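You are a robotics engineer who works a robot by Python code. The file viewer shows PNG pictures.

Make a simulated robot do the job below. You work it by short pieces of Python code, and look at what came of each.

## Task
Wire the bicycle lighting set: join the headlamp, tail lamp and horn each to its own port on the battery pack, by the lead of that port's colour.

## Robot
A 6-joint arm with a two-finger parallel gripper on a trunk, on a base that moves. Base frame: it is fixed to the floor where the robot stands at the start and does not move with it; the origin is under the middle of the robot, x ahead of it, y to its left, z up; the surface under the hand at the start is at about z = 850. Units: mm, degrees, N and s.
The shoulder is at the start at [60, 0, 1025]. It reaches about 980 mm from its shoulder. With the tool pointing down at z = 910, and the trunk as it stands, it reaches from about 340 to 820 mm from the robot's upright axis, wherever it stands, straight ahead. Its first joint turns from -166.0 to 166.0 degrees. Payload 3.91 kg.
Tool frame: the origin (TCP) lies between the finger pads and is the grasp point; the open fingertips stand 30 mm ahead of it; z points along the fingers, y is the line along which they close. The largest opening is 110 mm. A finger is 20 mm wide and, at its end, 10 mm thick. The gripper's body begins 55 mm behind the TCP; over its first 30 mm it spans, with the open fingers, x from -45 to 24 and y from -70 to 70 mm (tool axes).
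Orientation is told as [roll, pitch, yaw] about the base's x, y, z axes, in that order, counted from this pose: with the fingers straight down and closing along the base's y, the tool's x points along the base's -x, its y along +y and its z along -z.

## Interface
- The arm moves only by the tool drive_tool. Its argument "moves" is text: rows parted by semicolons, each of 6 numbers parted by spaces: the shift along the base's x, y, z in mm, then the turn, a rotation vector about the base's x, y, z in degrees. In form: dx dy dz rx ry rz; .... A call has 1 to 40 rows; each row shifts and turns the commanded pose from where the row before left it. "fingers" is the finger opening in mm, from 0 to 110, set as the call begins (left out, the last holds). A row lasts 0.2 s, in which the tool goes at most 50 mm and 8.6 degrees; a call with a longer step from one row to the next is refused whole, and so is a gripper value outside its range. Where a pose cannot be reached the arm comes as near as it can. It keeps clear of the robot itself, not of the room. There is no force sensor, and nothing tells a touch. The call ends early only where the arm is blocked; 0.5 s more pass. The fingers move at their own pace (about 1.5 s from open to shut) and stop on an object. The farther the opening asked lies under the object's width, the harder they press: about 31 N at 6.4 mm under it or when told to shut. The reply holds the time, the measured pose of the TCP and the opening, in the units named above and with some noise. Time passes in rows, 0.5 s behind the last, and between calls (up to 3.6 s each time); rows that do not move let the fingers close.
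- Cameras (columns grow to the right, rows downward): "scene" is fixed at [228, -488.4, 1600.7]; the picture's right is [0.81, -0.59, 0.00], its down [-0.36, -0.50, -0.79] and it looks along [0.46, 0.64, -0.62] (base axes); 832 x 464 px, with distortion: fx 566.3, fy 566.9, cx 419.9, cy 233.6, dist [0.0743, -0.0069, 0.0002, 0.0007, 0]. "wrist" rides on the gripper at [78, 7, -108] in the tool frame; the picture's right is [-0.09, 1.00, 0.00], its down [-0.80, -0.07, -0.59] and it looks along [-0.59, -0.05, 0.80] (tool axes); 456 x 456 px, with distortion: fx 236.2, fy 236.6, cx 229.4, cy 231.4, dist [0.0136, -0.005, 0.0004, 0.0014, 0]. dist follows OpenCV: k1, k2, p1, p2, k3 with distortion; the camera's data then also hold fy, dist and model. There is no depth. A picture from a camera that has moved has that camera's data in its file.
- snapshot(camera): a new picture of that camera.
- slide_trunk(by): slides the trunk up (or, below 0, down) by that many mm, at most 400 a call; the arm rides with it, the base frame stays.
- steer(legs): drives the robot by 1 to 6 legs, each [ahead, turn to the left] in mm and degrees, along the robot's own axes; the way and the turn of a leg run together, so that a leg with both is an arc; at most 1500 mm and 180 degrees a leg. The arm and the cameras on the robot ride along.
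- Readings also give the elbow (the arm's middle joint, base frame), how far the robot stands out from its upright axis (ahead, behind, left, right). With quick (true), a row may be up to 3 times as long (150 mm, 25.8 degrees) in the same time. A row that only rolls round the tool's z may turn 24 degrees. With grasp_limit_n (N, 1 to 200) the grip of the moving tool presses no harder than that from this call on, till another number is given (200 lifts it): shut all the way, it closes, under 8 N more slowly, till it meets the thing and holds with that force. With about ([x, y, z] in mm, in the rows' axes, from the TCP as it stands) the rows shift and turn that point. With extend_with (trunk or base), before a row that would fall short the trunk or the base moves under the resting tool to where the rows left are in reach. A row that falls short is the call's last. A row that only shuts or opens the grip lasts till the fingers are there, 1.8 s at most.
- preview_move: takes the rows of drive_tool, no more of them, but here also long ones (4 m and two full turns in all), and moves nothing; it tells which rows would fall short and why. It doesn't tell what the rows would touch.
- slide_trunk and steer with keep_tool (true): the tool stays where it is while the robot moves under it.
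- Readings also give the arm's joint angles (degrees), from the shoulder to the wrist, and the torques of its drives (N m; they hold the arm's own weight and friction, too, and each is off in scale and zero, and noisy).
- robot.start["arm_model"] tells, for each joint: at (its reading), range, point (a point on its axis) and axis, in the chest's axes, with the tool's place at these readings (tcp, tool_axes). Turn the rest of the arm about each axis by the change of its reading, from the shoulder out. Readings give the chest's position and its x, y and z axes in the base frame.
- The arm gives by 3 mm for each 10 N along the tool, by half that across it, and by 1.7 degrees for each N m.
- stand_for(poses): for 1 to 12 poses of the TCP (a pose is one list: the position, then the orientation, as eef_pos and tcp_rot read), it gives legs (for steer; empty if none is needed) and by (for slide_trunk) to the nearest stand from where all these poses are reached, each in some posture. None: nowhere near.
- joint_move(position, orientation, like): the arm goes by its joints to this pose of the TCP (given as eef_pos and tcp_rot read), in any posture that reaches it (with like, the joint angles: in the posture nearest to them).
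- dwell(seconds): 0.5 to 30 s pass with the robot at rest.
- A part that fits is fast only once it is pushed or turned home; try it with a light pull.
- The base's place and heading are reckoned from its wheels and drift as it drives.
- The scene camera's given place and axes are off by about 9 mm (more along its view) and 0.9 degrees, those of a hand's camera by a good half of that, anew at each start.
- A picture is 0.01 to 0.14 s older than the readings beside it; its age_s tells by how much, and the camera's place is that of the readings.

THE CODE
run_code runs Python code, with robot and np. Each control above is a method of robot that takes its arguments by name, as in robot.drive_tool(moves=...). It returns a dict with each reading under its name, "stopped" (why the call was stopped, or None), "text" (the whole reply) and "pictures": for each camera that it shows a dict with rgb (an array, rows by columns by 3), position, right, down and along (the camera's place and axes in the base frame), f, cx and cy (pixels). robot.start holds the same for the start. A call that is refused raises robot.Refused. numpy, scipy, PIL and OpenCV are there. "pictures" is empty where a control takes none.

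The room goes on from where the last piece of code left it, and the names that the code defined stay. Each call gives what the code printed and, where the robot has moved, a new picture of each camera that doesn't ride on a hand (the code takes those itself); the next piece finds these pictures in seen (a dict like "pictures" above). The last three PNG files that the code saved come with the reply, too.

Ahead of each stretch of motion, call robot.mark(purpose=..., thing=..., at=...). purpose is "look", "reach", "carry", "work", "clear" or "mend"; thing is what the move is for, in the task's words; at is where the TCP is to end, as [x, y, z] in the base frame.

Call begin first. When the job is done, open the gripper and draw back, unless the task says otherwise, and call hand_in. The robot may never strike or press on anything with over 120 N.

Request:
begin()

```text
The code runs in /workdir/runs/start0.
time_s: 0.0
eef_pos: [406.5, 138.7, 1169.3]
tcp_rot: [0.0, 0.0, 0.0]
opening: 110.0
joint angles: [-21.8, -4.7, 0.0, 108.6, 0.0, 76.1, 21.8]
joint torques: [0.34, -7.62, 0.92, -7.79, 0.01, 0.02, 0.11]
elbow: [64.2, 2.1, 1426.4]
trunk travel left (down, up): [-450.0, 160.0]
robot x, y, heading: [1.4, -3.5, 0.1]
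stands out: [457.0, 260.0, 263.0, 263.0]
chest position: [0.1, -0.7, 1024.5]
chest axes: [[1.0, 0.0, 0.0], [0.0, 1.0, 0.0], [0.0, 0.0, 1.0]]
at 0 s; pictures: scene
```

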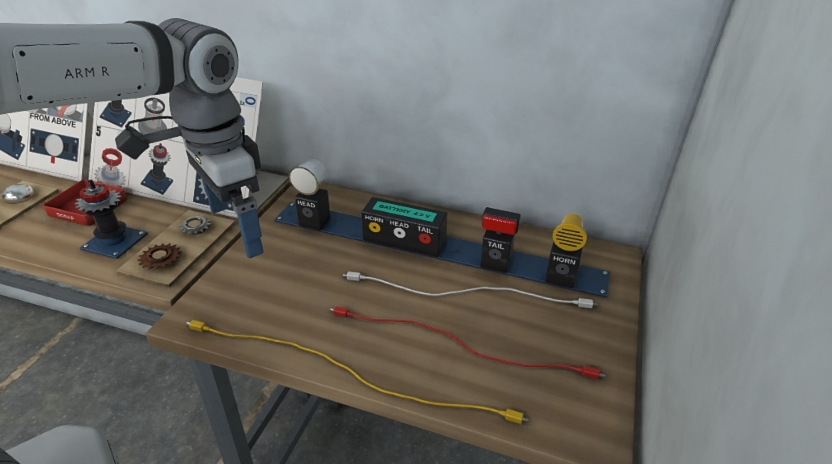

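```python
from PIL import Image
import cv2
print({k:v for k,v in robot.start.items() if k not in('pictures',)})
p=robot.start['pictures']
for k,v in p.items(): print(k,{a:b for a,b in v.items() if a!='rgb'})
s=robot.snapshot(camera='scene'); S0=s['pictures']['scene']
w=robot.snapshot(camera='wrist'); W0=w['pictures']['wrist']
print({a:b for a,b in W0.items() if a!='rgb'})
def crop(img,box,k,name):
    x0,y0,x1,y1=box
    im=Image.fromarray(img[y0:y1,x0:x1]).resize(((x1-x0)*k,(y1-y0)*k),Image.BICUBIC); im.save(name)
crop(S0['rgb'],(260,140,640,330),4,'a.png')
crop(S0['rgb'],(160,250,640,440),3,'b.png')
crop(W0['rgb'],(0,0,456,456),2,'c.png')
```

```text
{'stopped': None, 'text': 'time_s: 0.0\neef_pos: [406.5, 138.7, 1169.3]\ntcp_rot: [0.0, 0.0, 0.0]\nopening: 110.0\njoint angles: [-21.8, -4.7, 0.0, 108.6, 0.0, 76.1, 21.8]\njoint torques: [0.34, -7.62, 0.92, -7.79, 0.01, 0.02, 0.11]\nelbow: [64.2, 2.1, 1426.4]\ntrunk travel left (down, up): [-450.0, 160.0]\nrobot x, y, heading: [1.4, -3.5, 0.1]\nstands out: [457.0, 260.0, 263.0, 263.0]\nchest position: [0.1, -0.7, 1024.5]\nchest axes: [[1.0, 0.0, 0.0], [0.0, 1.0, 0.0], [0.0, 0.0, 1.0]]', 'time_s': 0.0, 'eef_pos': [406.5, 138.7, 1169.3], 'tcp_rot': [0.0, 0.0, 0.0], 'opening': 110.0, 'joint angles': [-21.8, -4.7, 0.0, 108.6, 0.0, 76.1, 21.8], 'joint torques': [0.34, -7.62, 0.92, -7.79, 0.01, 0.02, 0.11], 'elbow': [64.2, 2.1, 1426.4], 'trunk travel left (down, up)': [-450.0, 160.0], 'robot x, y, heading': [1.4, -3.5, 0.1], 'stands out': [457.0, 260.0, 263.0, 263.0], 'chest position': [0.1, -0.7, 1024.5], 'chest axes': [[1.0, 0.0, 0.0], [0.0, 1.0, 0.0], [0.0, 0.0, 1.0]], 'arm_model': {'at': [-21.79, -4.71, 0.0, 108.59, -0.01, 76.12, 21.79], 'range': [[-164.0, 164.0], [-84.0, 118.0], [0.0, 0.0], [2.0, 147.0], [-164.0, 164.0],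 [-115.0, 115.0], [-172.0, 172.0]], 'point': [[60.0, 0.0, -159.8], [60.0, 0.0, 0.2], [50.8, -3.7, 119.7], [64.4, 1.7, 401.9], [179.5, 47.8, 410.2], [406.4, 138.4, 349.9], [406.4, 138.4, 279.9]], 'axis': [[0.0, 0.0, -1.0], [-0.3711, 0.9286, 0.0], [0.0, 0.0, 0.0], [-0.3711, 0.9286, 0.0], [0.9015, 0.3603, -0.2398], [-0.3712, 0.9286, -0.0001], [0.0001, -0.0001, -1.0]], 'slides': [False, False, False, False, False, False, False], 'tcp': [406.4, 138.4, 144.9], 'tool_axes': [[-1.0, 0.0, -0.0001], [0.0, 1.0, -0.0001], [0.0001, -0.0001, -1.0]]}}
scene {'position': array([ 228. , -488.4, 1600.7]), 'right': array([ 0.808 , -0.5892,  0.    ]), 'down': array([-0.3638, -0.4988, -0.7867]), 'along': array([ 0.4635,  0.6356, -0.6174]), 'f': 566.3, 'cx': 419.9, 'cy': 233.6, 'fy': 566.9, 'dist': array([ 0.0743, -0.0069,  0.0002,  0.0007,  0.    ]), 'model': 'radial', 'age_s': 0.036}
wrist {'position': array([ 326.2,  146.3, 1278.4]), 'right': array([ 0.0881,  0.9961, -0.0011]), 'down': array([ 0.8007, -0.0702,  0.595 ]), 'along': array([ 0.5926, -0.0533, -0.8038]), 'f': 236.2, 'cx': 229.4, 'cy': 231.4, 'fy': 236.6, 'dist': array([ 0.0136, -0.005 ,  0.0004,  0.0014,  0.    ]), 'model': 'radial', 'age_s': 0.021}
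{'position': array([ 326.2,  146.3, 1278.4]), 'right': array([ 0.0881,  0.9961, -0.0011]), 'down': array([ 0.8007, -0.0702,  0.595 ]), 'along': array([ 0.5926, -0.0533, -0.8038]), 'f': 236.2, 'cx': 229.4, 'cy': 231.4, 'fy': 236.6, 'dist': array([ 0.0136, -0.005 ,  0.0004,  0.0014,  0.    ]), 'model': 'radial', 'age_s': 0.021}
at 0 s; pictures: a.png, b.png, c.png
```

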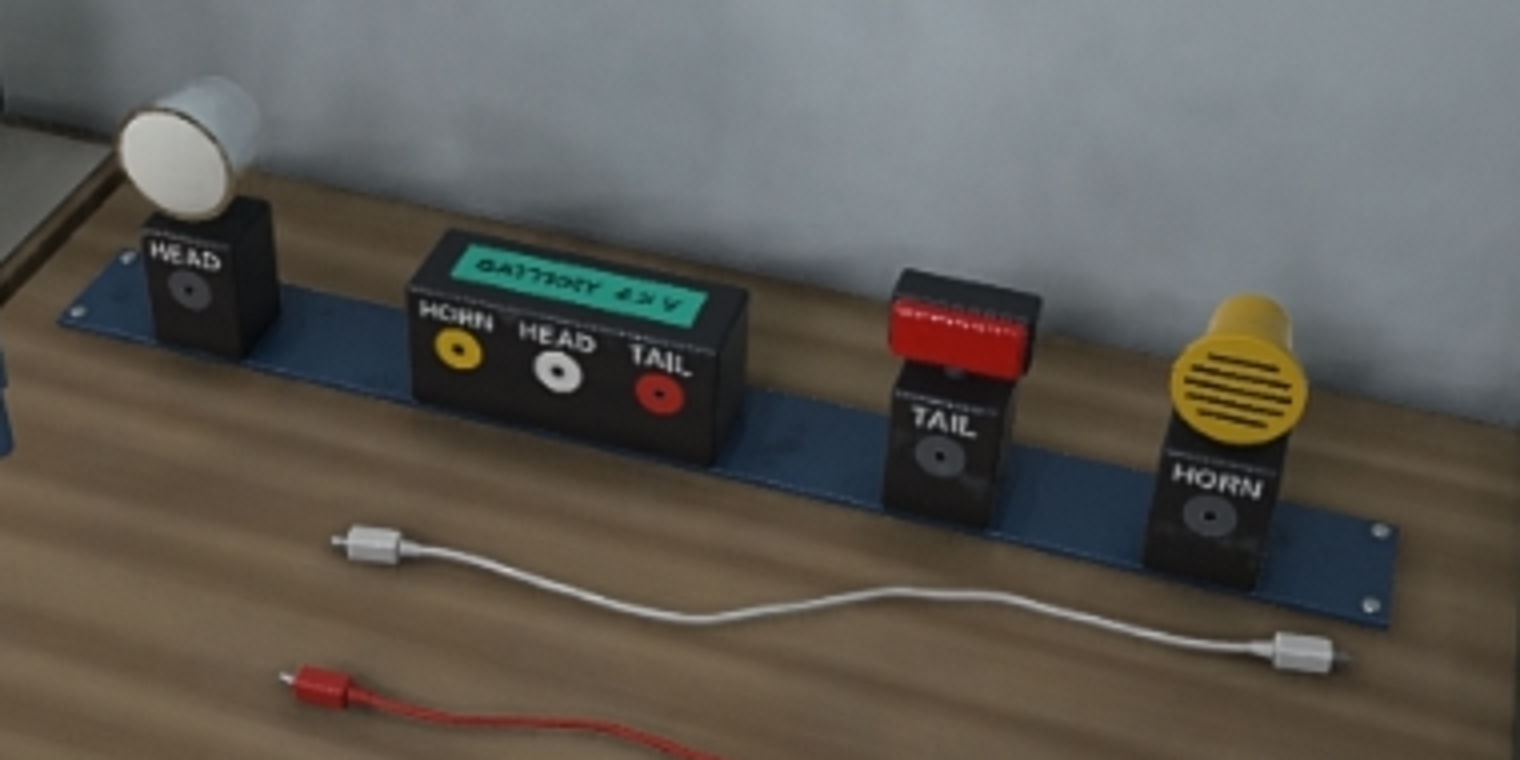

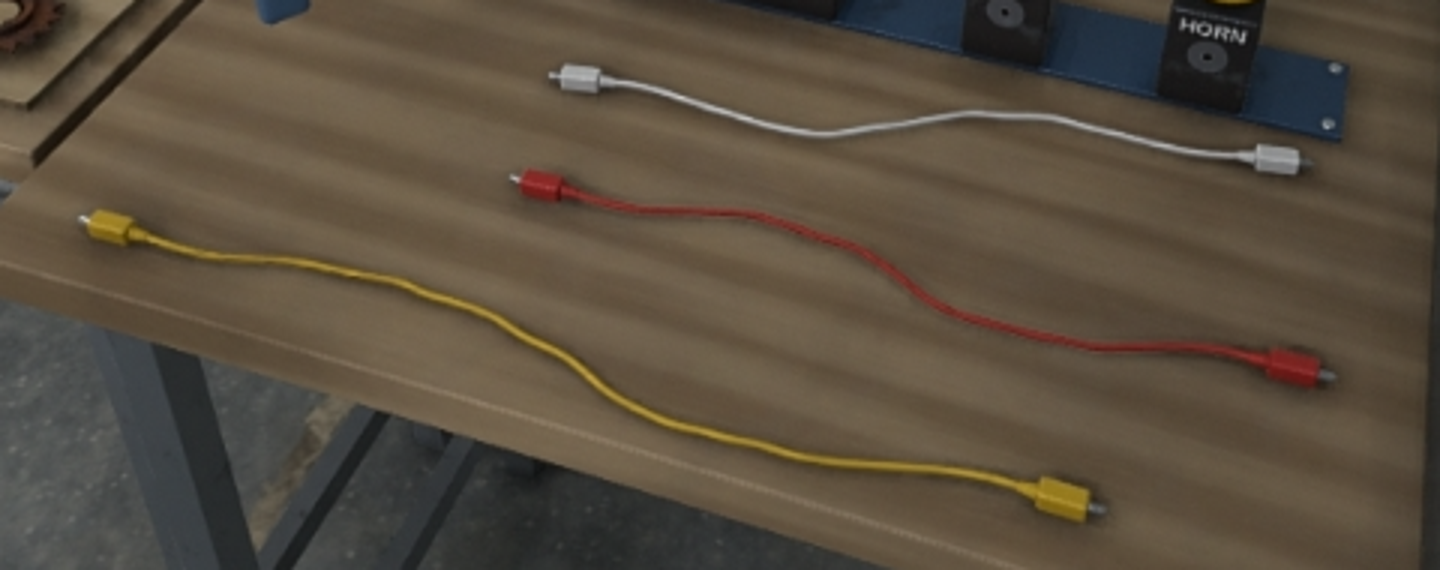

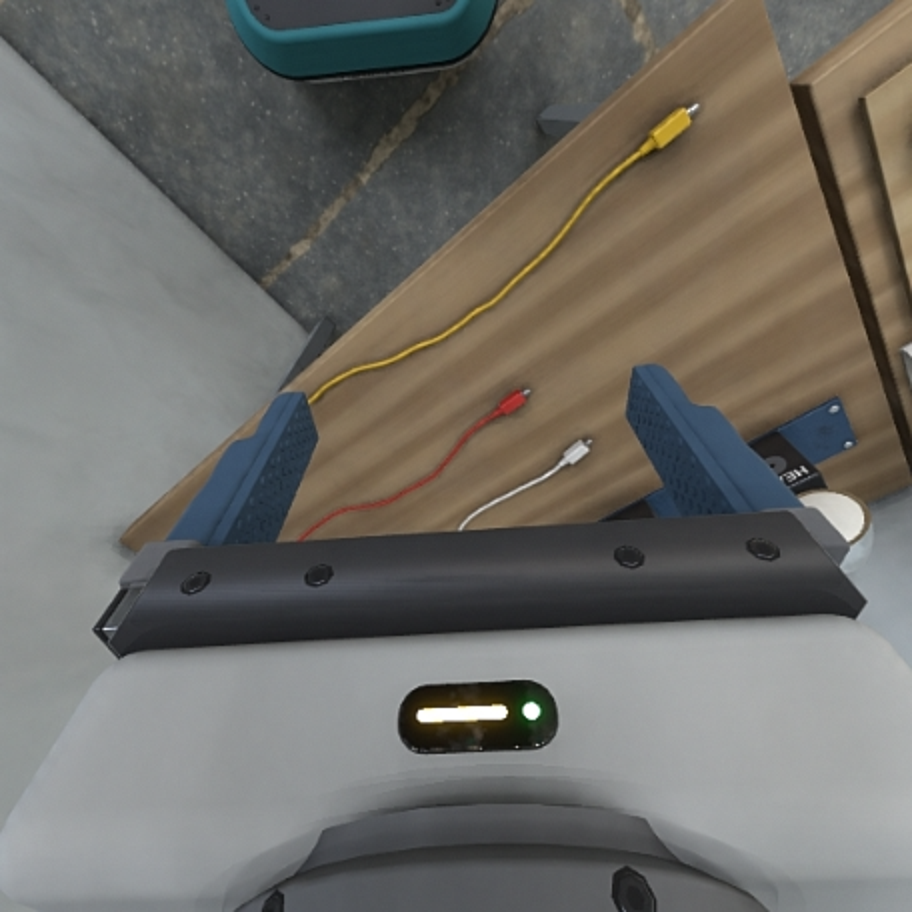

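```python
np.set_printoptions(precision=2,suppress=True,linewidth=150)
def KD(c): return np.array([[c['f'],0,c['cx']],[0,c['fy'],c['cy']],[0,0,1.]]),np.array(c['dist'],float)
def CR(c):
    M=np.array([c['right'],c['down'],c['along']],float).T
    u,_,vt=np.linalg.svd(M); return u@vt
def ray(c,uv):
    K,D=KD(c); n=cv2.undistortPoints(np.array([[uv]],float),K,D)[0,0]
    d=CR(c)@np.array([n[0],n[1],1]); return np.array(c['position'],float),d/np.linalg.norm(d)
def onz(c,uv,z):
    o,d=ray(c,uv); return o+d*(z-o[2])/d[2]
def proj(c,P):
    K,D=KD(c); P=np.atleast_2d(np.array(P,float)); Q=(P-c['position'])@CR(c)
    return cv2.projectPoints(Q,np.zeros(3),np.zeros(3),K,D)[0][:,0].squeeze()
def tri(obs):
    A=np.zeros((3,3));b=np.zeros(3);rs=[]
    for c,uv in obs:
        o,d=ray(c,uv);M=np.eye(3)-np.outer(d,d);A+=M;b+=M@o;rs.append((o,M))
    P=np.linalg.solve(A,b);return P,[round(float(np.linalg.norm(M@(P-o))),2) for o,M in rs]
A=lambda x,y:(260+(x+.5)/4-.5,140+(y+.5)/4-.5)
B=lambda x,y:(160+(x+.5)/3-.5,250+(y+.5)/3-.5)
C=lambda x,y:((x+.5)/2-.5,(y+.5)/2-.5)
print('yL',tri([(S0,B(110,227)),(W0,C(671,128))]))
print('rL',tri([(S0,B(541,185)),(W0,C(512,402))]))
print('wL',tri([(S0,B(580,79)),(W0,C(576,452))]))
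print('screw',tri([(S0,A(78,313)),(W0,C(834,408))]))
print('screw',tri([(S0,A(128,258)),(W0,C(849,444))]))
print('headport',tri([(S0,A(188,289)),(W0,C(775,465))]))
for n,uv in dict(yL=B(110,227),yLt=B(80,219),yR=B(1062,499),yRt=B(1104,510),rL=B(541,185),rLt=B(511,179),rR=B(1293,368),rRt=B(1335,377),wL=B(580,79),wLt=B(550,76),wR=B(1277,159),wRt=B(1310,163)).items(): print(n,onz(S0,uv,858))
for n,uv in dict(pl1=A(58,322),pl2=A(1387,627),pl3=A(1399,526),bat1=A(413,400),bat2=A(714,463),head1=A(156,343),head2=A(243,360),t1=A(884,510),t2=A(988,529),h1=A(1145,569),h2=A(1255,590)).items(): print(n,onz(S0,uv,854))
for n,uv in dict(c1=(148,334),c2=(642,248),c3=(634,462),c4=(497,445),c5=(322,183)).items(): print(n,onz(S0,uv,850))
```

```text
yL (array([334.28, 299.5 , 854.54]), [15.7, 15.7])
rL (array([543.66, 174.89, 869.6 ]), [12.33, 12.33])
wL (array([606.05, 237.76, 875.01]), [11.29, 11.29])
screw (array([557.95, 453.1 , 904.59]), [10.32, 10.32])
screw (array([596.87, 476.83, 909.2 ]), [9.34, 9.34])
headport (array([595.67, 398.88, 934.44]), [8.89, 8.89])
yL [318.19 296.94 858.  ]
yLt [306.51 313.45 858.  ]
yR [ 638.71 -163.16  858.  ]
yRt [ 651.27 -179.72  858.  ]
rL [535.39 177.86 858.  ]
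rLt [523.32 192.91 858.  ]
rR [ 794.71 -176.42  858.  ]
rRt [ 808.13 -193.1   858.  ]
wL [602.57 245.24 858.  ]
wLt [588.41 259.15 858.  ]
wR [909.43 -66.69 858.  ]
wRt [922.88 -80.51 858.  ]
pl1 [558.52 507.34 854.  ]
pl2 [957.17 -75.95 854.  ]
pl3 [1017.73  -33.51  854.  ]
bat1 [679.46 334.54 854.  ]
bat2 [776.31 200.55 854.  ]
head1 [593.03 458.73 854.  ]
head2 [623.79 417.68 854.  ]
t1 [822.51 122.44 854.  ]
t2 [854.48  81.9  854.  ]
h1 [895.57  16.85 854.  ]
h2 [926.89 -23.65 854.  ]
c1 [246.82 334.64 850.  ]
c2 [1132.38  -23.3   850.  ]
c3 [ 728.9  -309.48  850.  ]
c4 [ 590.44 -180.19  850.  ]
c5 [717.02 583.69 850.  ]
at 0 s; pictures: none, as the robot has not moved
```

```python
from scipy.spatial.transform import Rotation as Ro
def snap(cam,n=6):
    rs=[robot.snapshot(camera=cam) for i in range(n)]
    c=dict(rs[-1]['pictures'][cam])
    c['img']=np.mean([r['pictures'][cam]['rgb'].astype(float) for r in rs],0)
    c['rgb']=np.clip(c['img']+.5,0,255).astype(np.uint8)
    for k in('position','right','down','along'): c[k]=np.mean([r['pictures'][cam][k] for r in rs],0)
    c['raw']=rs
    return c
S0=snap('scene',10); W0=snap('wrist',10)
print(W0['raw'][0].keys(), W0['raw'][0]['text'])
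print(np.array([r['pictures']['wrist']['position'] for r in W0['raw']]))
print(np.array([r['pictures']['wrist']['along'] for r in W0['raw']])*100)
th=np.radians(34.4); eu=np.array([np.cos(th),np.sin(th),0]); ew=np.array([-np.sin(th),np.cos(th),0])
def onu(c,uv,u):
    o,d=ray(c,uv); P=o+d*(u-o@eu)/(d@eu); return np.array([P@eu,P@ew,P[2]])
for n,uv in dict(head=A(188,289),bY=A(458,349),bW=A(557,371),bR=A(659,394),tail=A(939,456),horn=A(1209,516),batTop=A(713,348),batTopL=A(408,287),postTop=A(1283,458),hornC=A(1238,390),hornTop=A(1242,335),hornL=A(1170,385),hornR=A(1307,395),tailTop=A(1030,322),tailTL=A(893,298),headC=A(176,164),headTop=A(160,108)).items(): print(n,onu(S0,uv,748),onu(S0,uv,738))
crop(S0['rgb'],(270,150,450,270),8,'a.png')
crop(S0['rgb'],(460,195,640,315),8,'b.png')
crop(W0['rgb'],(230,30,380,250),5,'c.png')
```

```text
dict_keys(['stopped', 'text', 'taken', 'pictures']) taken
[[ 326.2  146.3 1278.4]
 [ 326.2  146.3 1278.4]
 [ 326.2  146.3 1278.4]
 [ 326.2  146.3 1278.4]
 [ 326.2  146.3 1278.4]
 [ 326.2  146.3 1278.4]
 [ 326.2  146.3 1278.4]
 [ 326.2  146.3 1278.4]
 [ 326.2  146.3 1278.4]
 [ 326.2  146.3 1278.4]]
[[ 59.26  -5.33 -80.38]
 [ 59.26  -5.33 -80.38]
 [ 59.26  -5.33 -80.38]
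 [ 59.26  -5.33 -80.38]
 [ 59.26  -5.33 -80.38]
 [ 59.26  -5.33 -80.38]
 [ 59.26  -5.33 -80.38]
 [ 59.26  -5.33 -80.38]
 [ 59.26  -5.33 -80.38]
 [ 59.26  -5.33 -80.38]]
head [748.    17.89 896.64] [738.    11.31 905.06]
bY [ 748.   -136.52  896.3 ] [ 738.   -141.25  904.72]
bW [ 748.   -190.76  896.18] [ 738.   -194.84  904.61]
bR [ 748.   -245.3   895.86] [ 738.   -248.73  904.29]
tail [ 748.   -388.03  895.73] [ 738.   -389.75  904.16]
horn [ 748.   -516.04  895.5 ] [ 738.   -516.23  903.94]
batTop [ 748.   -272.89  931.77] [ 738.   -275.99  939.77]
batTopL [ 748.   -110.93  929.15] [ 738.   -115.96  937.18]
postTop [ 748.   -542.27  938.21] [ 738.   -542.14  946.14]
hornC [ 748.   -517.31  970.63] [ 738.   -517.48  978.17]
hornTop [ 748.   -514.24 1000.48] [ 738.   -514.45 1007.66]
hornL [ 748.   -488.15  965.75] [ 738.   -488.67  973.35]
hornR [ 748.   -546.17  975.5 ] [ 738.   -545.99  982.98]
tailTop [ 748.   -422.7   984.81] [ 738.   -424.01  992.18]
tailTL [ 748.   -359.15  982.8 ] [ 738.   -361.21  990.19]
headC [748.    13.63 975.54] [738.     7.1  983.02]
headTop [ 748.     17.89 1007.49] [ 738.     11.31 1014.58]
at 0 s; pictures: a.png, b.png, c.png
```

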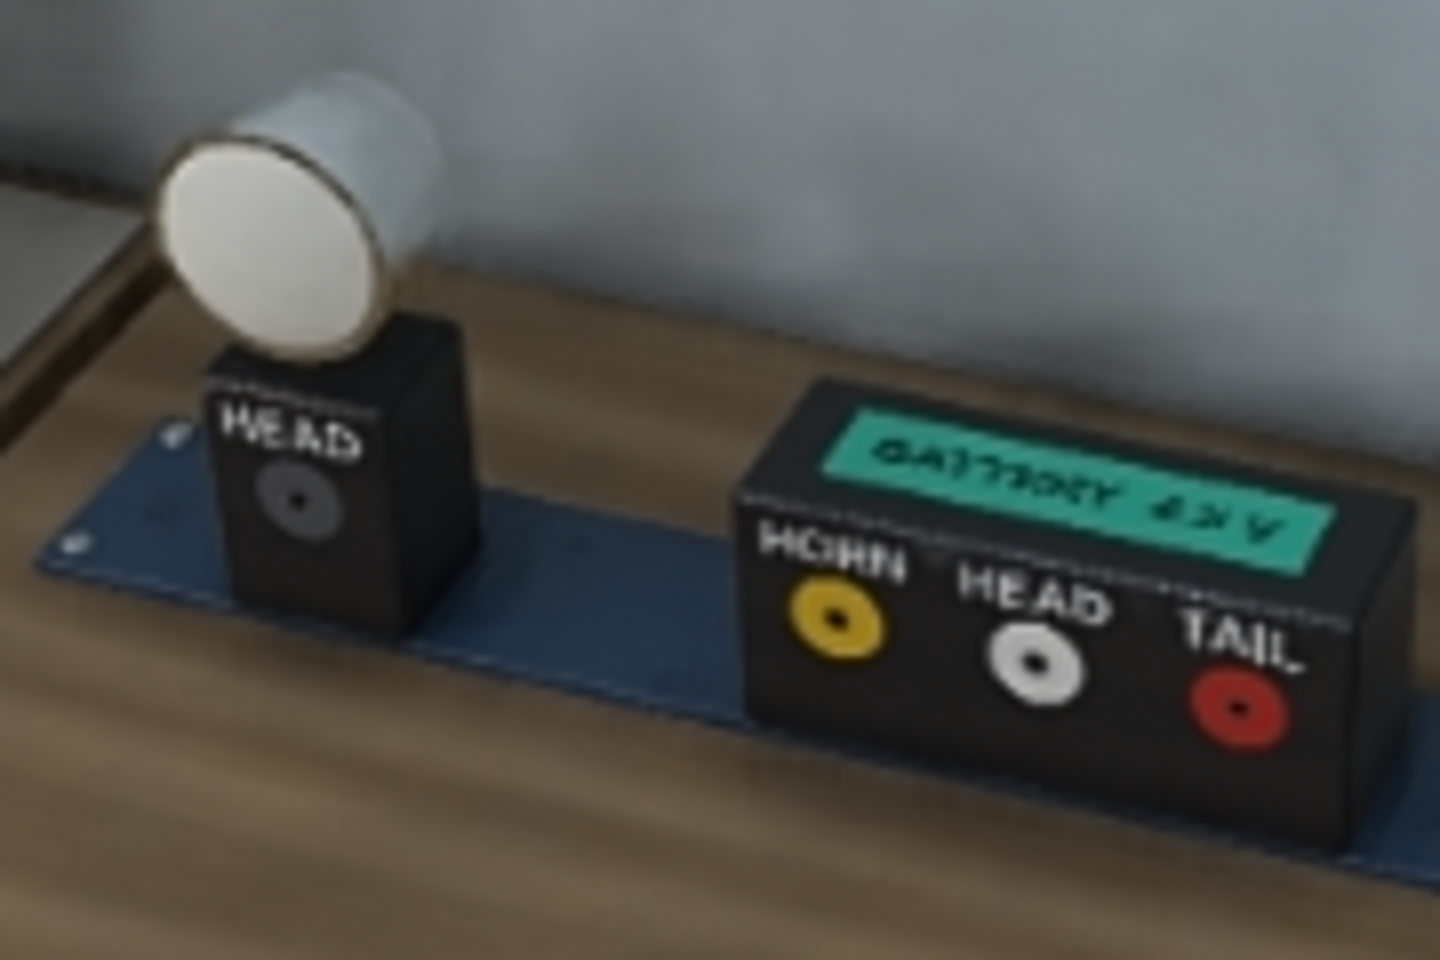

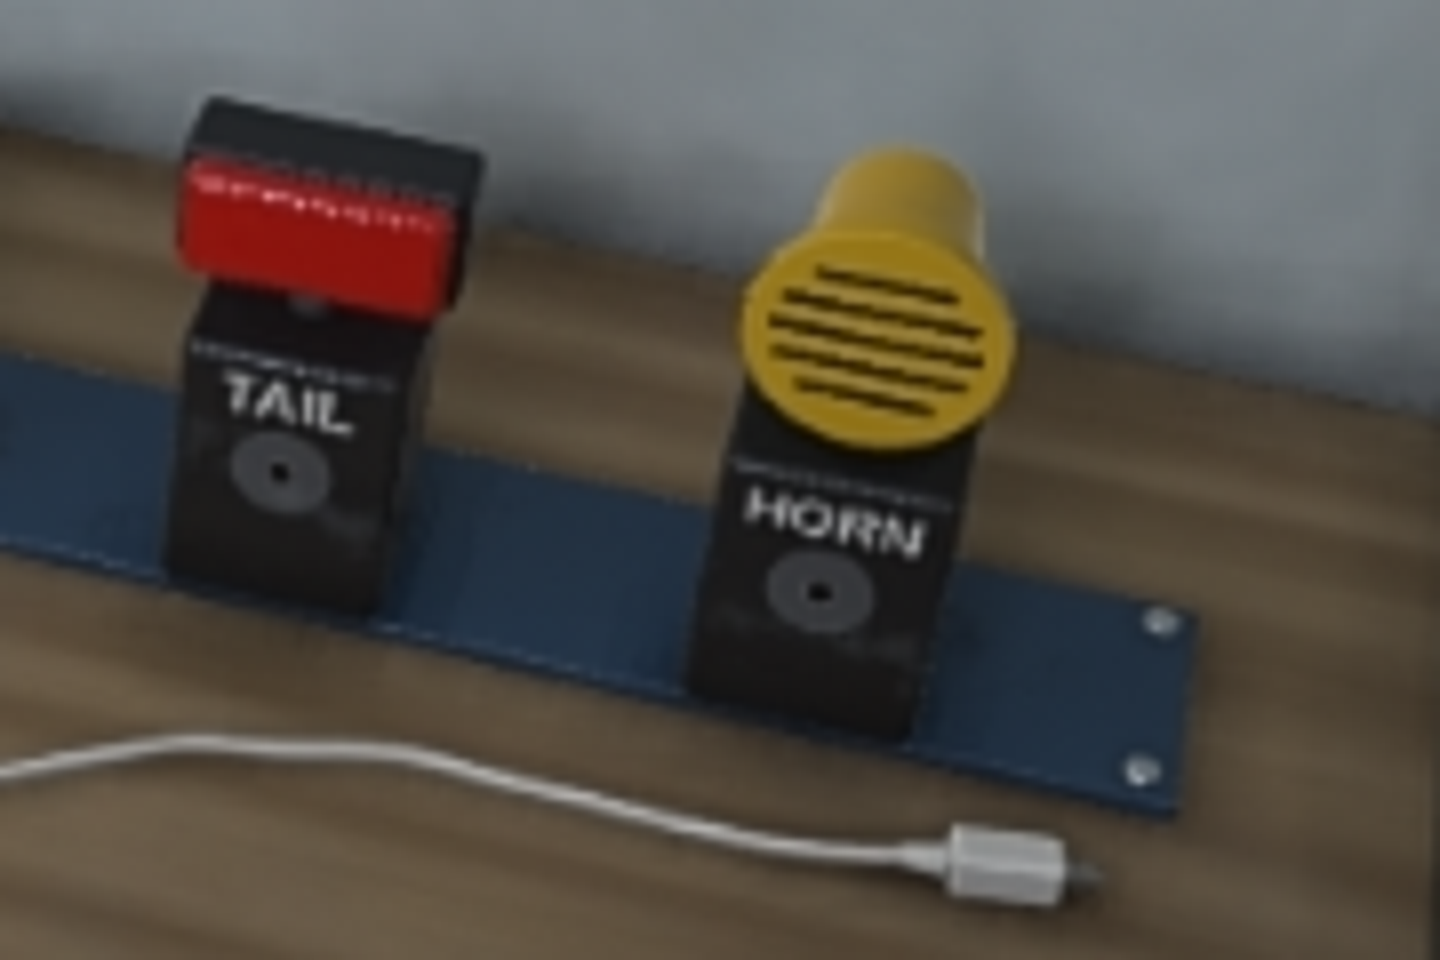

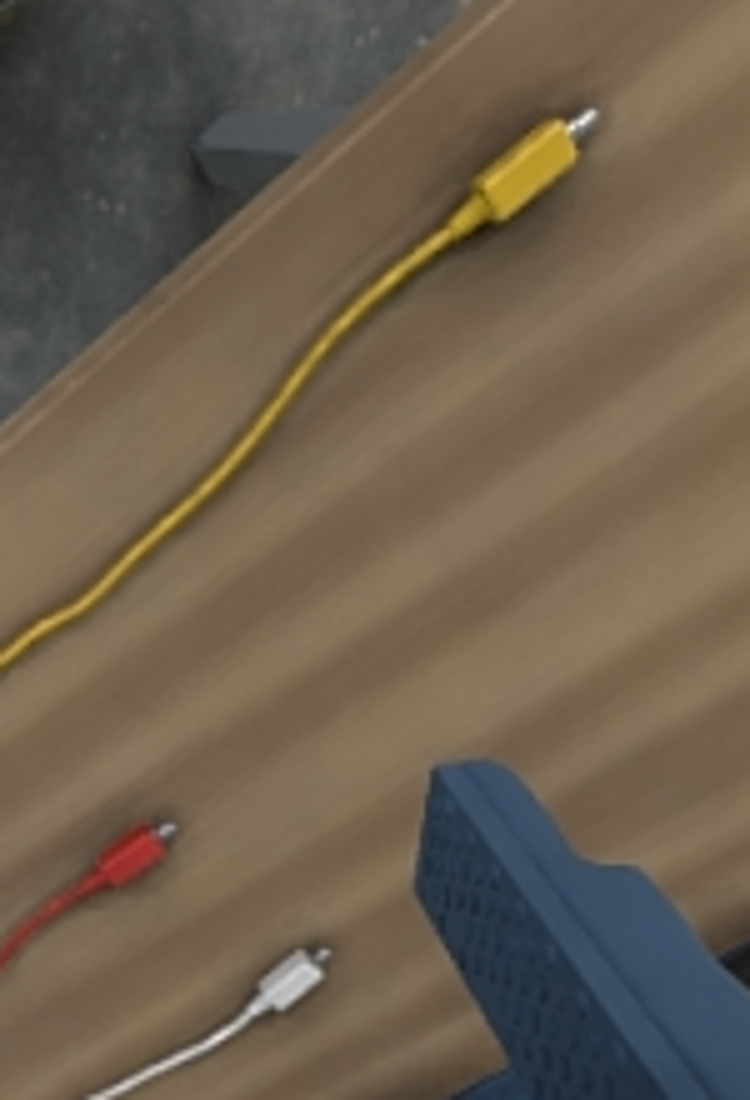

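```python
R0=np.diag([-1.,1,-1])
def RT(rpy): return Ro.from_euler('xyz',rpy,degrees=True).as_matrix()@R0
def RPY(R): return Ro.from_matrix(R@R0).as_euler('xyz',degrees=True)
def UW(u,w,z): return eu*u+ew*w+np.array([0,0,z])
def toUW(P): P=np.array(P); return np.array([P@eu,P@ew,P[2]])
cmdP=np.array(robot.start['eef_pos'],float); cmdR=RT([0,0,0])
from scipy.interpolate import PchipInterpolator
def rows_for(wps,step=40,astep=7.5,P0=None,R0_=None,ease=True):
    P0=cmdP if P0 is None else P0; Rs=cmdR if R0_ is None else R0_
    pts=[np.r_[P0,RPY(Rs)]]+[np.r_[p,r] for p,r in wps]
    pts=np.array(pts,float)
    d=[max(np.linalg.norm(b[:3]-a[:3])/step,np.degrees(Ro.from_matrix(RT(b[3:])@RT(a[3:]).T).magnitude())/astep,1e-3) for a,b in zip(pts[:-1],pts[1:])]
    s=np.r_[0,np.cumsum(d)]; f=PchipInterpolator(s,pts)
    n=max(1,int(np.ceil(s[-1])))
    while True:
        wgt=np.ones(n)
        if ease and n>=4: wgt[0]=.55; wgt[-1]=.45
        t=np.r_[0,np.cumsum(wgt)]/wgt.sum()*s[-1]
        q=f(t); rows=[]
        for a,b in zip(q[:-1],q[1:]):
            rows.append(np.r_[b[:3]-a[:3],Ro.from_matrix(RT(b[3:])@RT(a[3:]).T).as_rotvec(degrees=True)])
        rows=np.array(rows)
        if np.linalg.norm(rows[:,:3],axis=1).max()<=min(49,step*1.15) and np.linalg.norm(rows[:,3:],axis=1).max()<=min(8.5,astep*1.15): return rows
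        n+=1
def txt(rows): return '; '.join(' '.join('%.3f'%x for x in r) for r in rows)
LOG=[]
def drive(rows,**kw):
    global cmdP,cmdR,last
    r=robot.drive_tool(moves=txt(rows),**kw)
    for x in rows:
        cmdP=cmdP+x[:3]; cmdR=Ro.from_rotvec(x[3:],degrees=True).as_matrix()@cmdR
    last=r; LOG.append((r,cmdP.copy(),cmdR.copy()))
    print('t',r['time_s'],'stopped',r['stopped'],'pos',r['eef_pos'],'rot',r['tcp_rot'],'open',r['opening'],'| cmd',cmdP,RPY(cmdR),'\n  q',r['joint angles'],'tq',r['joint torques'],'chest',r['chest position'])
    return r
def go(wps,step=40,astep=7.5,**kw): return drive(rows_for(wps,step,astep),**kw)
tests={'wL':(UW(635,-150,880),[0,-30,135]),'head':(UW(722,18,917),[0,-30,34.4]),'wR':(UW(660,-420,880),[0,-30,-50]),'horn':(UW(725,-517,917),[0,-30,34.4]),
'rR':(UW(556,-585,880),[0,-30,-52]),'yL':(UW(430,53,880),[0,-30,125]),'yR':(UW(435,-483,880),[0,-30,-52]),'rL':(UW(542,-168,880),[0,-30,128])}
for k,(p,r) in tests.items():
    rows=rows_for([(p,r)])
    print(k,len(rows),robot.preview_move(moves=txt(rows))['text'])
print(robot.stand_for(poses=[list(map(float,np.r_[p,r])) for p,r in tests.values()]))
```

```text
wL 19 every row is in reach
head 11 every row is in reach
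wR 13 every row is in reach
horn 15 every row is in reach
rR 15 every row is in reach
yL 17 every row is in reach
yR 12 every row is in reach
rL 18 every row is in reach
{'stopped': None, 'text': 'legs: [[0.0, -26.6], [167.7, 0.0], [0.0, 26.6]]\nby: 0.0', 'legs': [[0.0, -26.6], [167.7, 0.0], [0.0, 26.6]], 'by': 0.0, 'pictures': {}}
at 0 s; pictures: scene
```

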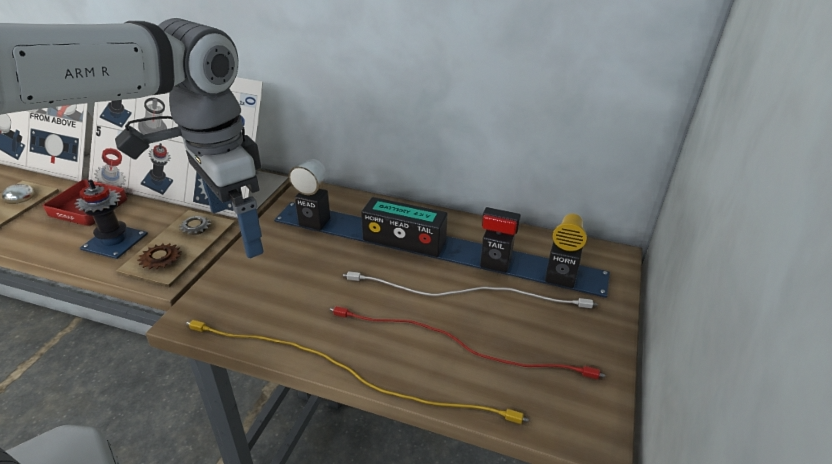

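```python
from scipy.optimize import least_squares
AM=robot.start['arm_model']
def FK(q,chest=(0,0,1024.5)):
    R=np.eye(3);t=np.zeros(3)
    for i in range(7):
        ax=np.array(AM['axis'][i]);
        if np.linalg.norm(ax)<.5: continue
        Ri=Ro.from_rotvec(ax/np.linalg.norm(ax)*np.radians(q[i]-AM['at'][i])).as_matrix(); p=np.array(AM['point'][i])
        t=t+R@(p-Ri@p); R=R@Ri
    return R@np.array(AM['tcp'])+t+chest, R@np.array(AM['tool_axes']).T
def IK(P,R,q0=None):
    q0=np.array(AM['at']) if q0 is None else np.array(q0)
    def f(q):
        p,r=FK(q); return np.r_[p-P,Ro.from_matrix(r@R.T).as_rotvec()*200,q[2]]
    s=least_squares(f,q0); return s.x,np.linalg.norm(s.fun)
for k,(p,r) in tests.items():
    q=np.array(AM['at']);P=cmdP.copy();R=cmdR.copy()
    for x in rows_for([(p,r)]):
        P=P+x[:3];R=Ro.from_rotvec(x[3:],degrees=True).as_matrix()@R;q,e=IK(P,R,q)
    print(k,q,round(e,2))
for k,(p,r) in tests.items(): print(k,robot.stand_for(poses=[list(map(float,np.r_[p,r]))])['text'])
```

```text
wL [ -14.67   49.34   -0.     78.88   27.28   70.29 -133.91] 0.0
head [-39.61  37.78   0.    94.94  -8.64  17.58  12.75] 0.0
wR [ -9.08  52.35  -0.    72.73 -37.4   44.93  83.75] 0.0
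horn [  5.73  66.45   0.    37.97  23.43  54.14 -50.37] 0.0
rR [  7.5   53.45   0.    70.48 -34.    38.81  68.12] 0.0
yL [ -32.07   23.2    -0.    131.97   52.22   39.18 -138.39] 0.0
yR [  8.06  35.1   -0.   107.9  -56.04  24.73  93.29] 0.0
rL [  -9.06   38.96    0.    100.04   30.23   60.34 -138.64] 0.0
wL legs: [[75.0, 0.0]]
by: 0.0
head legs: []
by: 0.0
wR legs: [[75.0, 0.0]]
by: 0.0
horn legs: [[150.0, 0.0]]
by: 0.0
rR legs: [[75.0, 0.0]]
by: 0.0
yL legs: []
by: 0.0
yR legs: []
by: 0.0
rL legs: []
by: 0.0
at 0 s; pictures: scene
```

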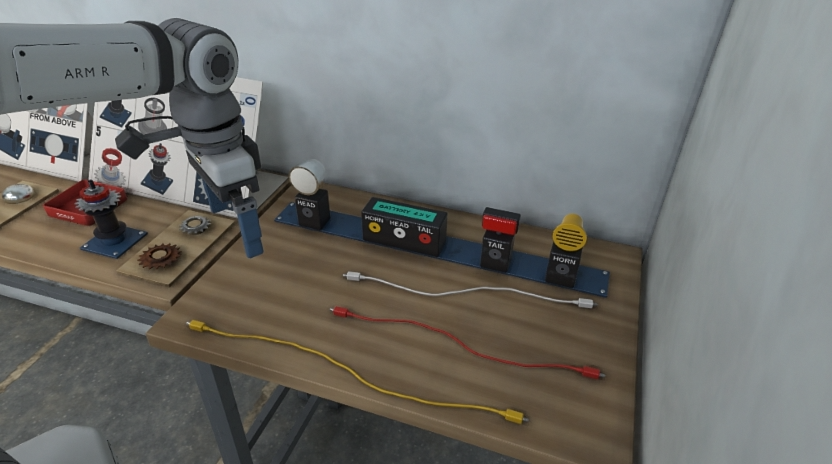

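```python
def check(wps,step=40,astep=7.5):
    q=np.array(LOG[-1][0]['joint angles'] if LOG else AM['at']);P=cmdP.copy();R=cmdR.copy();qs=[q]
    for x in rows_for(wps,step,astep):
        P=P+x[:3];R=Ro.from_rotvec(x[3:],degrees=True).as_matrix()@R;q,e=IK(P,R,q);qs.append(q)
    qs=np.array(qs);print('rows',len(qs)-1,'min q6',qs[:,5].min().round(1),'max step',np.abs(np.diff(qs,axis=0)).max(0),'end',qs[-1],'err',round(e,2))
V={}
def view(name,n=6):
    c=snap('wrist',n); c['rd']=last; c['cmd']=(cmdP.copy(),cmdR.copy()); V[name]=c
    R=RT(last['tcp_rot']); print(name,'cam in tool',R.T@(c['position']-np.array(last['eef_pos'])),np.round(R.T@c['along'],4),np.round(R.T@c['right'],4))
    return c
def show(c,name='w.png',box=(0,0,456,456),k=2): crop(c['rgb'],box,k,name)
W0['rd']=robot.start; W0['cmd']=(cmdP.copy(),cmdR.copy()); V['v0']=W0
wp=[(UW(545,-160,1035),[0,-22,36])]
check(wp)
robot.mark(purpose='reach',thing='white lead, left plug',at=[610,237,880])
r=go(wp)
print(r['pictures'].keys())
c=view('v1'); show(c,k=3,box=(0,0,456,300))
```

```text
rows 6 min q6 34.1 max step [ 1.63  3.9   0.    1.72  6.01  8.89 13.2 ] end [-17.38  11.25   0.   114.33  12.32  34.08 -27.61] err 0.0
t 1.7 stopped None pos [540.1, 175.8, 1035.2] rot [-0.1, -21.8, 35.9] open 110.0 | cmd [ 540.08  175.89 1035.  ] [  0. -22.  36.] 
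  q [-17.5, 11.3, 0.0, 114.3, 11.8, 34.1, -26.9] tq [-0.03, -12.49, 0.8, -7.24, 0.04, -0.4, 0.13] chest [-0.0, -0.7, 1024.6]
dict_keys([])
v1 cam in tool [  78.07    9.81 -109.76] [-0.59 -0.06  0.8 ] [-0.09  1.    0.  ]
at 2 s; pictures: scene, w.png
```

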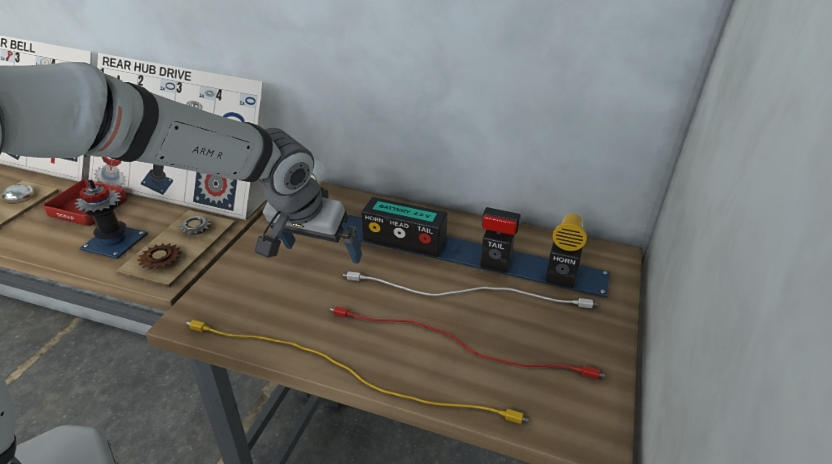

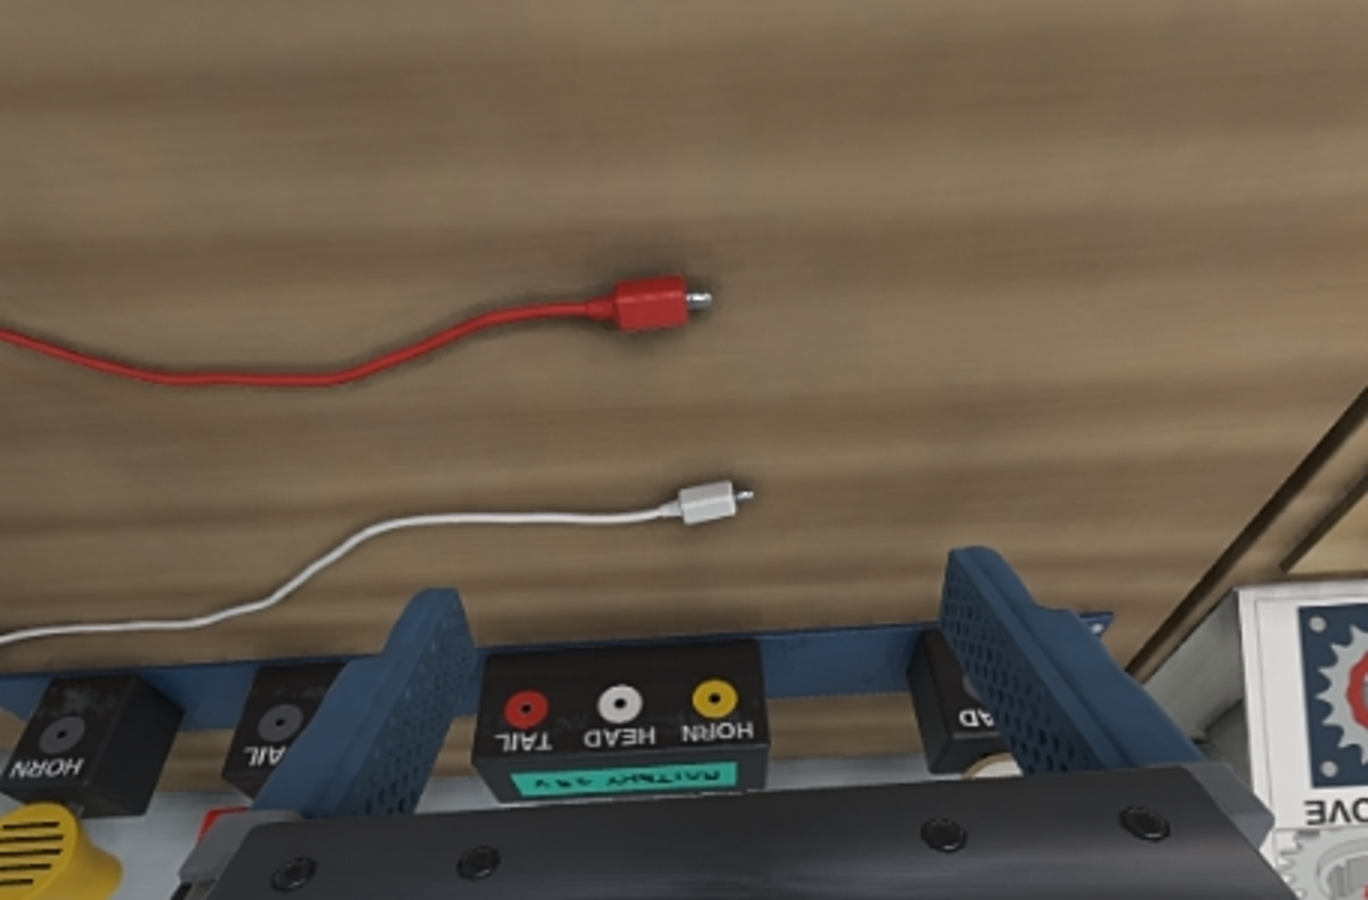

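```python
D=lambda x,y,k=3,x0=0,y0=0:(x0+(x+.5)/k-.5,y0+(y+.5)/k-.5)
print(tri([(W0,C(576,452)),(V['v1'],D(707,502))]), tri([(W0,C(512,402)),(V['v1'],D(650,303))]))
print(onz(V['v1'],D(707,502),858),onz(V['v1'],D(650,303),858))
wp=[(UW(600,-165,975),[0,-28,88])]
check(wp)
r=go(wp,fingers=60)
c=view('v2'); show(c,k=3,box=(0,0,456,300))
```

```text
(array([620.03, 241.68, 876.19]), [1.02, 1.02]) (array([552.41, 176.98, 882.79]), [2.03, 2.03])
[635.33 251.62 858.  ] [566.9  184.48 858.  ]
rows 8 min q6 34.0 max step [ 1.11  2.92  0.    3.02  5.87  3.75 12.89] end [ -11.5    28.44    0.    100.37   36.38   50.31 -100.  ] err 0.0
t 3.8 stopped None pos [587.2, 203.4, 974.5] rot [-0.2, -27.9, 88.2] open 60.3 | cmd [588.29 202.84 975.  ] [ -0. -28.  88.] 
  q [-11.5, 28.4, 0.0, 100.5, 36.4, 50.1, -100.1] tq [0.18, -19.35, 0.92, -6.93, 0.43, 0.01, 0.13] chest [0.2, -0.5, 1024.6]
v2 cam in tool [  76.92    7.79 -108.87] [-0.59 -0.05  0.8 ] [-0.09  1.    0.  ]
at 4 s; pictures: scene, w.png
```

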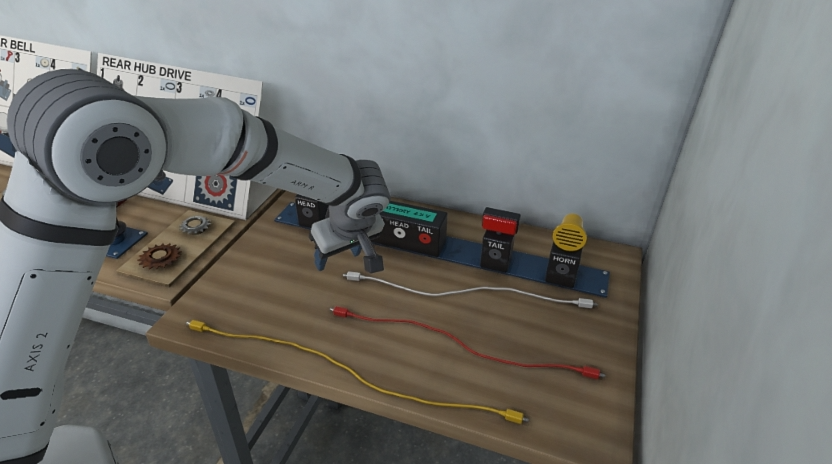

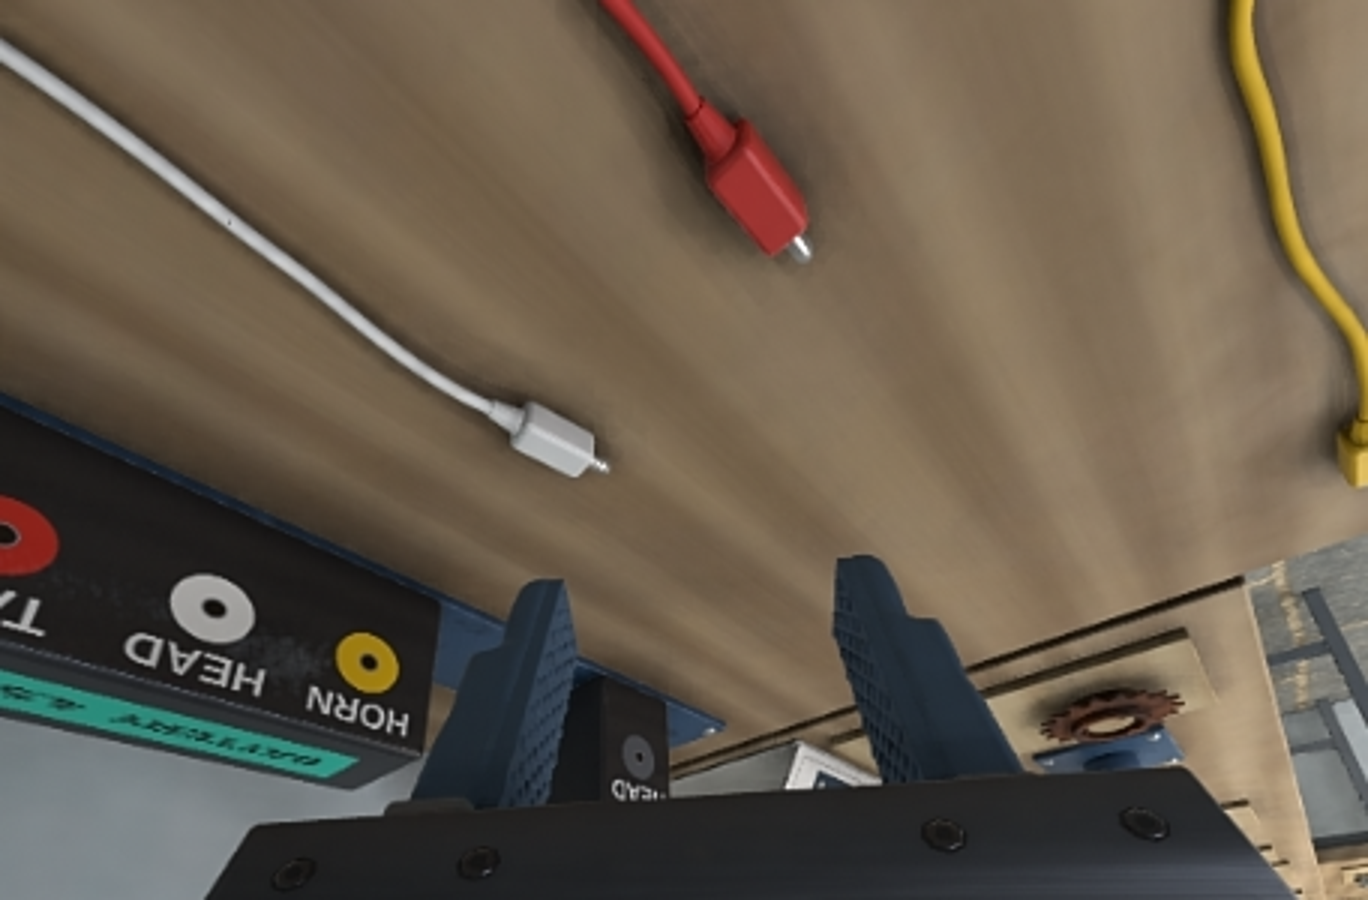

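```python
def hole(c,uv,rad=2.5,it=5):
    g=c['img'].max(2); x,y=uv
    yy,xx=np.mgrid[:g.shape[0],:g.shape[1]]
    for i in range(it):
        d=np.hypot(xx-x,yy-y); m=d<=rad
        ring=np.median(g[(d>rad*.85)&(d<=rad*1.25)]); lo=g[m].min()
        w=np.clip(ring-.15*(ring-lo)-g,0,None)*m
        x,y=(w*xx).sum()/w.sum(),(w*yy).sum()/w.sum()
    return (x,y)
OBS={}
def add(n,v,uv,s=.3): OBS.setdefault(n,{})[v]=(np.array(uv,float),s)
V['S']=S0
for n,uv in dict(head=A(188,289),bY=A(458,349),bW=A(557,371),bR=A(659,394),tail=A(939,456),horn=A(1209,516)).items(): add(n,'S',hole(S0,uv,2.6),.2)
for n,uv in dict(bY=D(714,698),bW=D(619,704),bR=D(526,708),tail=D(280,722),horn=D(62,735)).items(): add(n,'v1',hole(V['v1'],uv,3),.2)
for n,uv,r_ in [('bY',D(369,662),5.5),('bW',D(213,608),7),('head',D(639,757),2.6)]: add(n,'v2',hole(V['v2'],uv,r_),.2)
for n in OBS: print(n,{k:v[0] for k,v in OBS[n].items()})
def montage(items,name,half=24,k=8,cols=4):
    tiles=[]
    for c,uv,lab in items:
        x,y=int(round(uv[0])),int(round(uv[1]))
        im=cv2.copyMakeBorder(c['rgb'],half,half,half,half,cv2.BORDER_CONSTANT)[y:y+2*half,x:x+2*half]
        im=cv2.resize(im,None,fx=k,fy=k,interpolation=cv2.INTER_CUBIC)
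        px=((uv[0]-(x-half)+.5)*k-.5,(uv[1]-(y-half)+.5)*k-.5)
        cv2.drawMarker(im,(int(round(px[0])),int(round(px[1]))),(0,255,0),cv2.MARKER_CROSS,9,1)
        cv2.putText(im,'%s %d,%d'%(lab,x-half,y-half),(4,14),0,.5,(255,255,255),1)
        tiles.append(im)
    while len(tiles)%cols: tiles.append(np.zeros_like(tiles[0]))
    Image.fromarray(np.vstack([np.hstack(tiles[i:i+cols]) for i in range(0,len(tiles),cols)])).save(name)
pl=[('wL','S',B(580,79)),('wL','v0',C(576,452)),('wL','v1',D(707,502)),('wL','v2',D(553,439)),('rL','S',B(541,185)),('rL','v0',C(512,402)),('rL','v1',D(650,303)),('rL','v2',D(757,187))]
montage([(V[v],uv,n+v) for n,v,uv in pl],'a.png',half=30,k=6)
```

```text
head {'S': array([306.76, 212.1 ]), 'v2': array([212.68, 251.85])}
bY {'S': array([374.09, 226.95]), 'v1': array([237.74, 232.35]), 'v2': array([122.5 , 220.33])}
bW {'S': array([398.91, 232.43]), 'v1': array([206.24, 234.02]), 'v2': array([ 70.99, 202.37])}
bR {'S': array([424.3 , 238.06]), 'v1': array([174.87, 235.81])}
tail {'S': array([494.51, 253.59]), 'v1': array([ 92.91, 240.32])}
horn {'S': array([561.96, 268.58]), 'v1': array([ 20.15, 244.3 ])}
at 4 s; pictures: a.png
```

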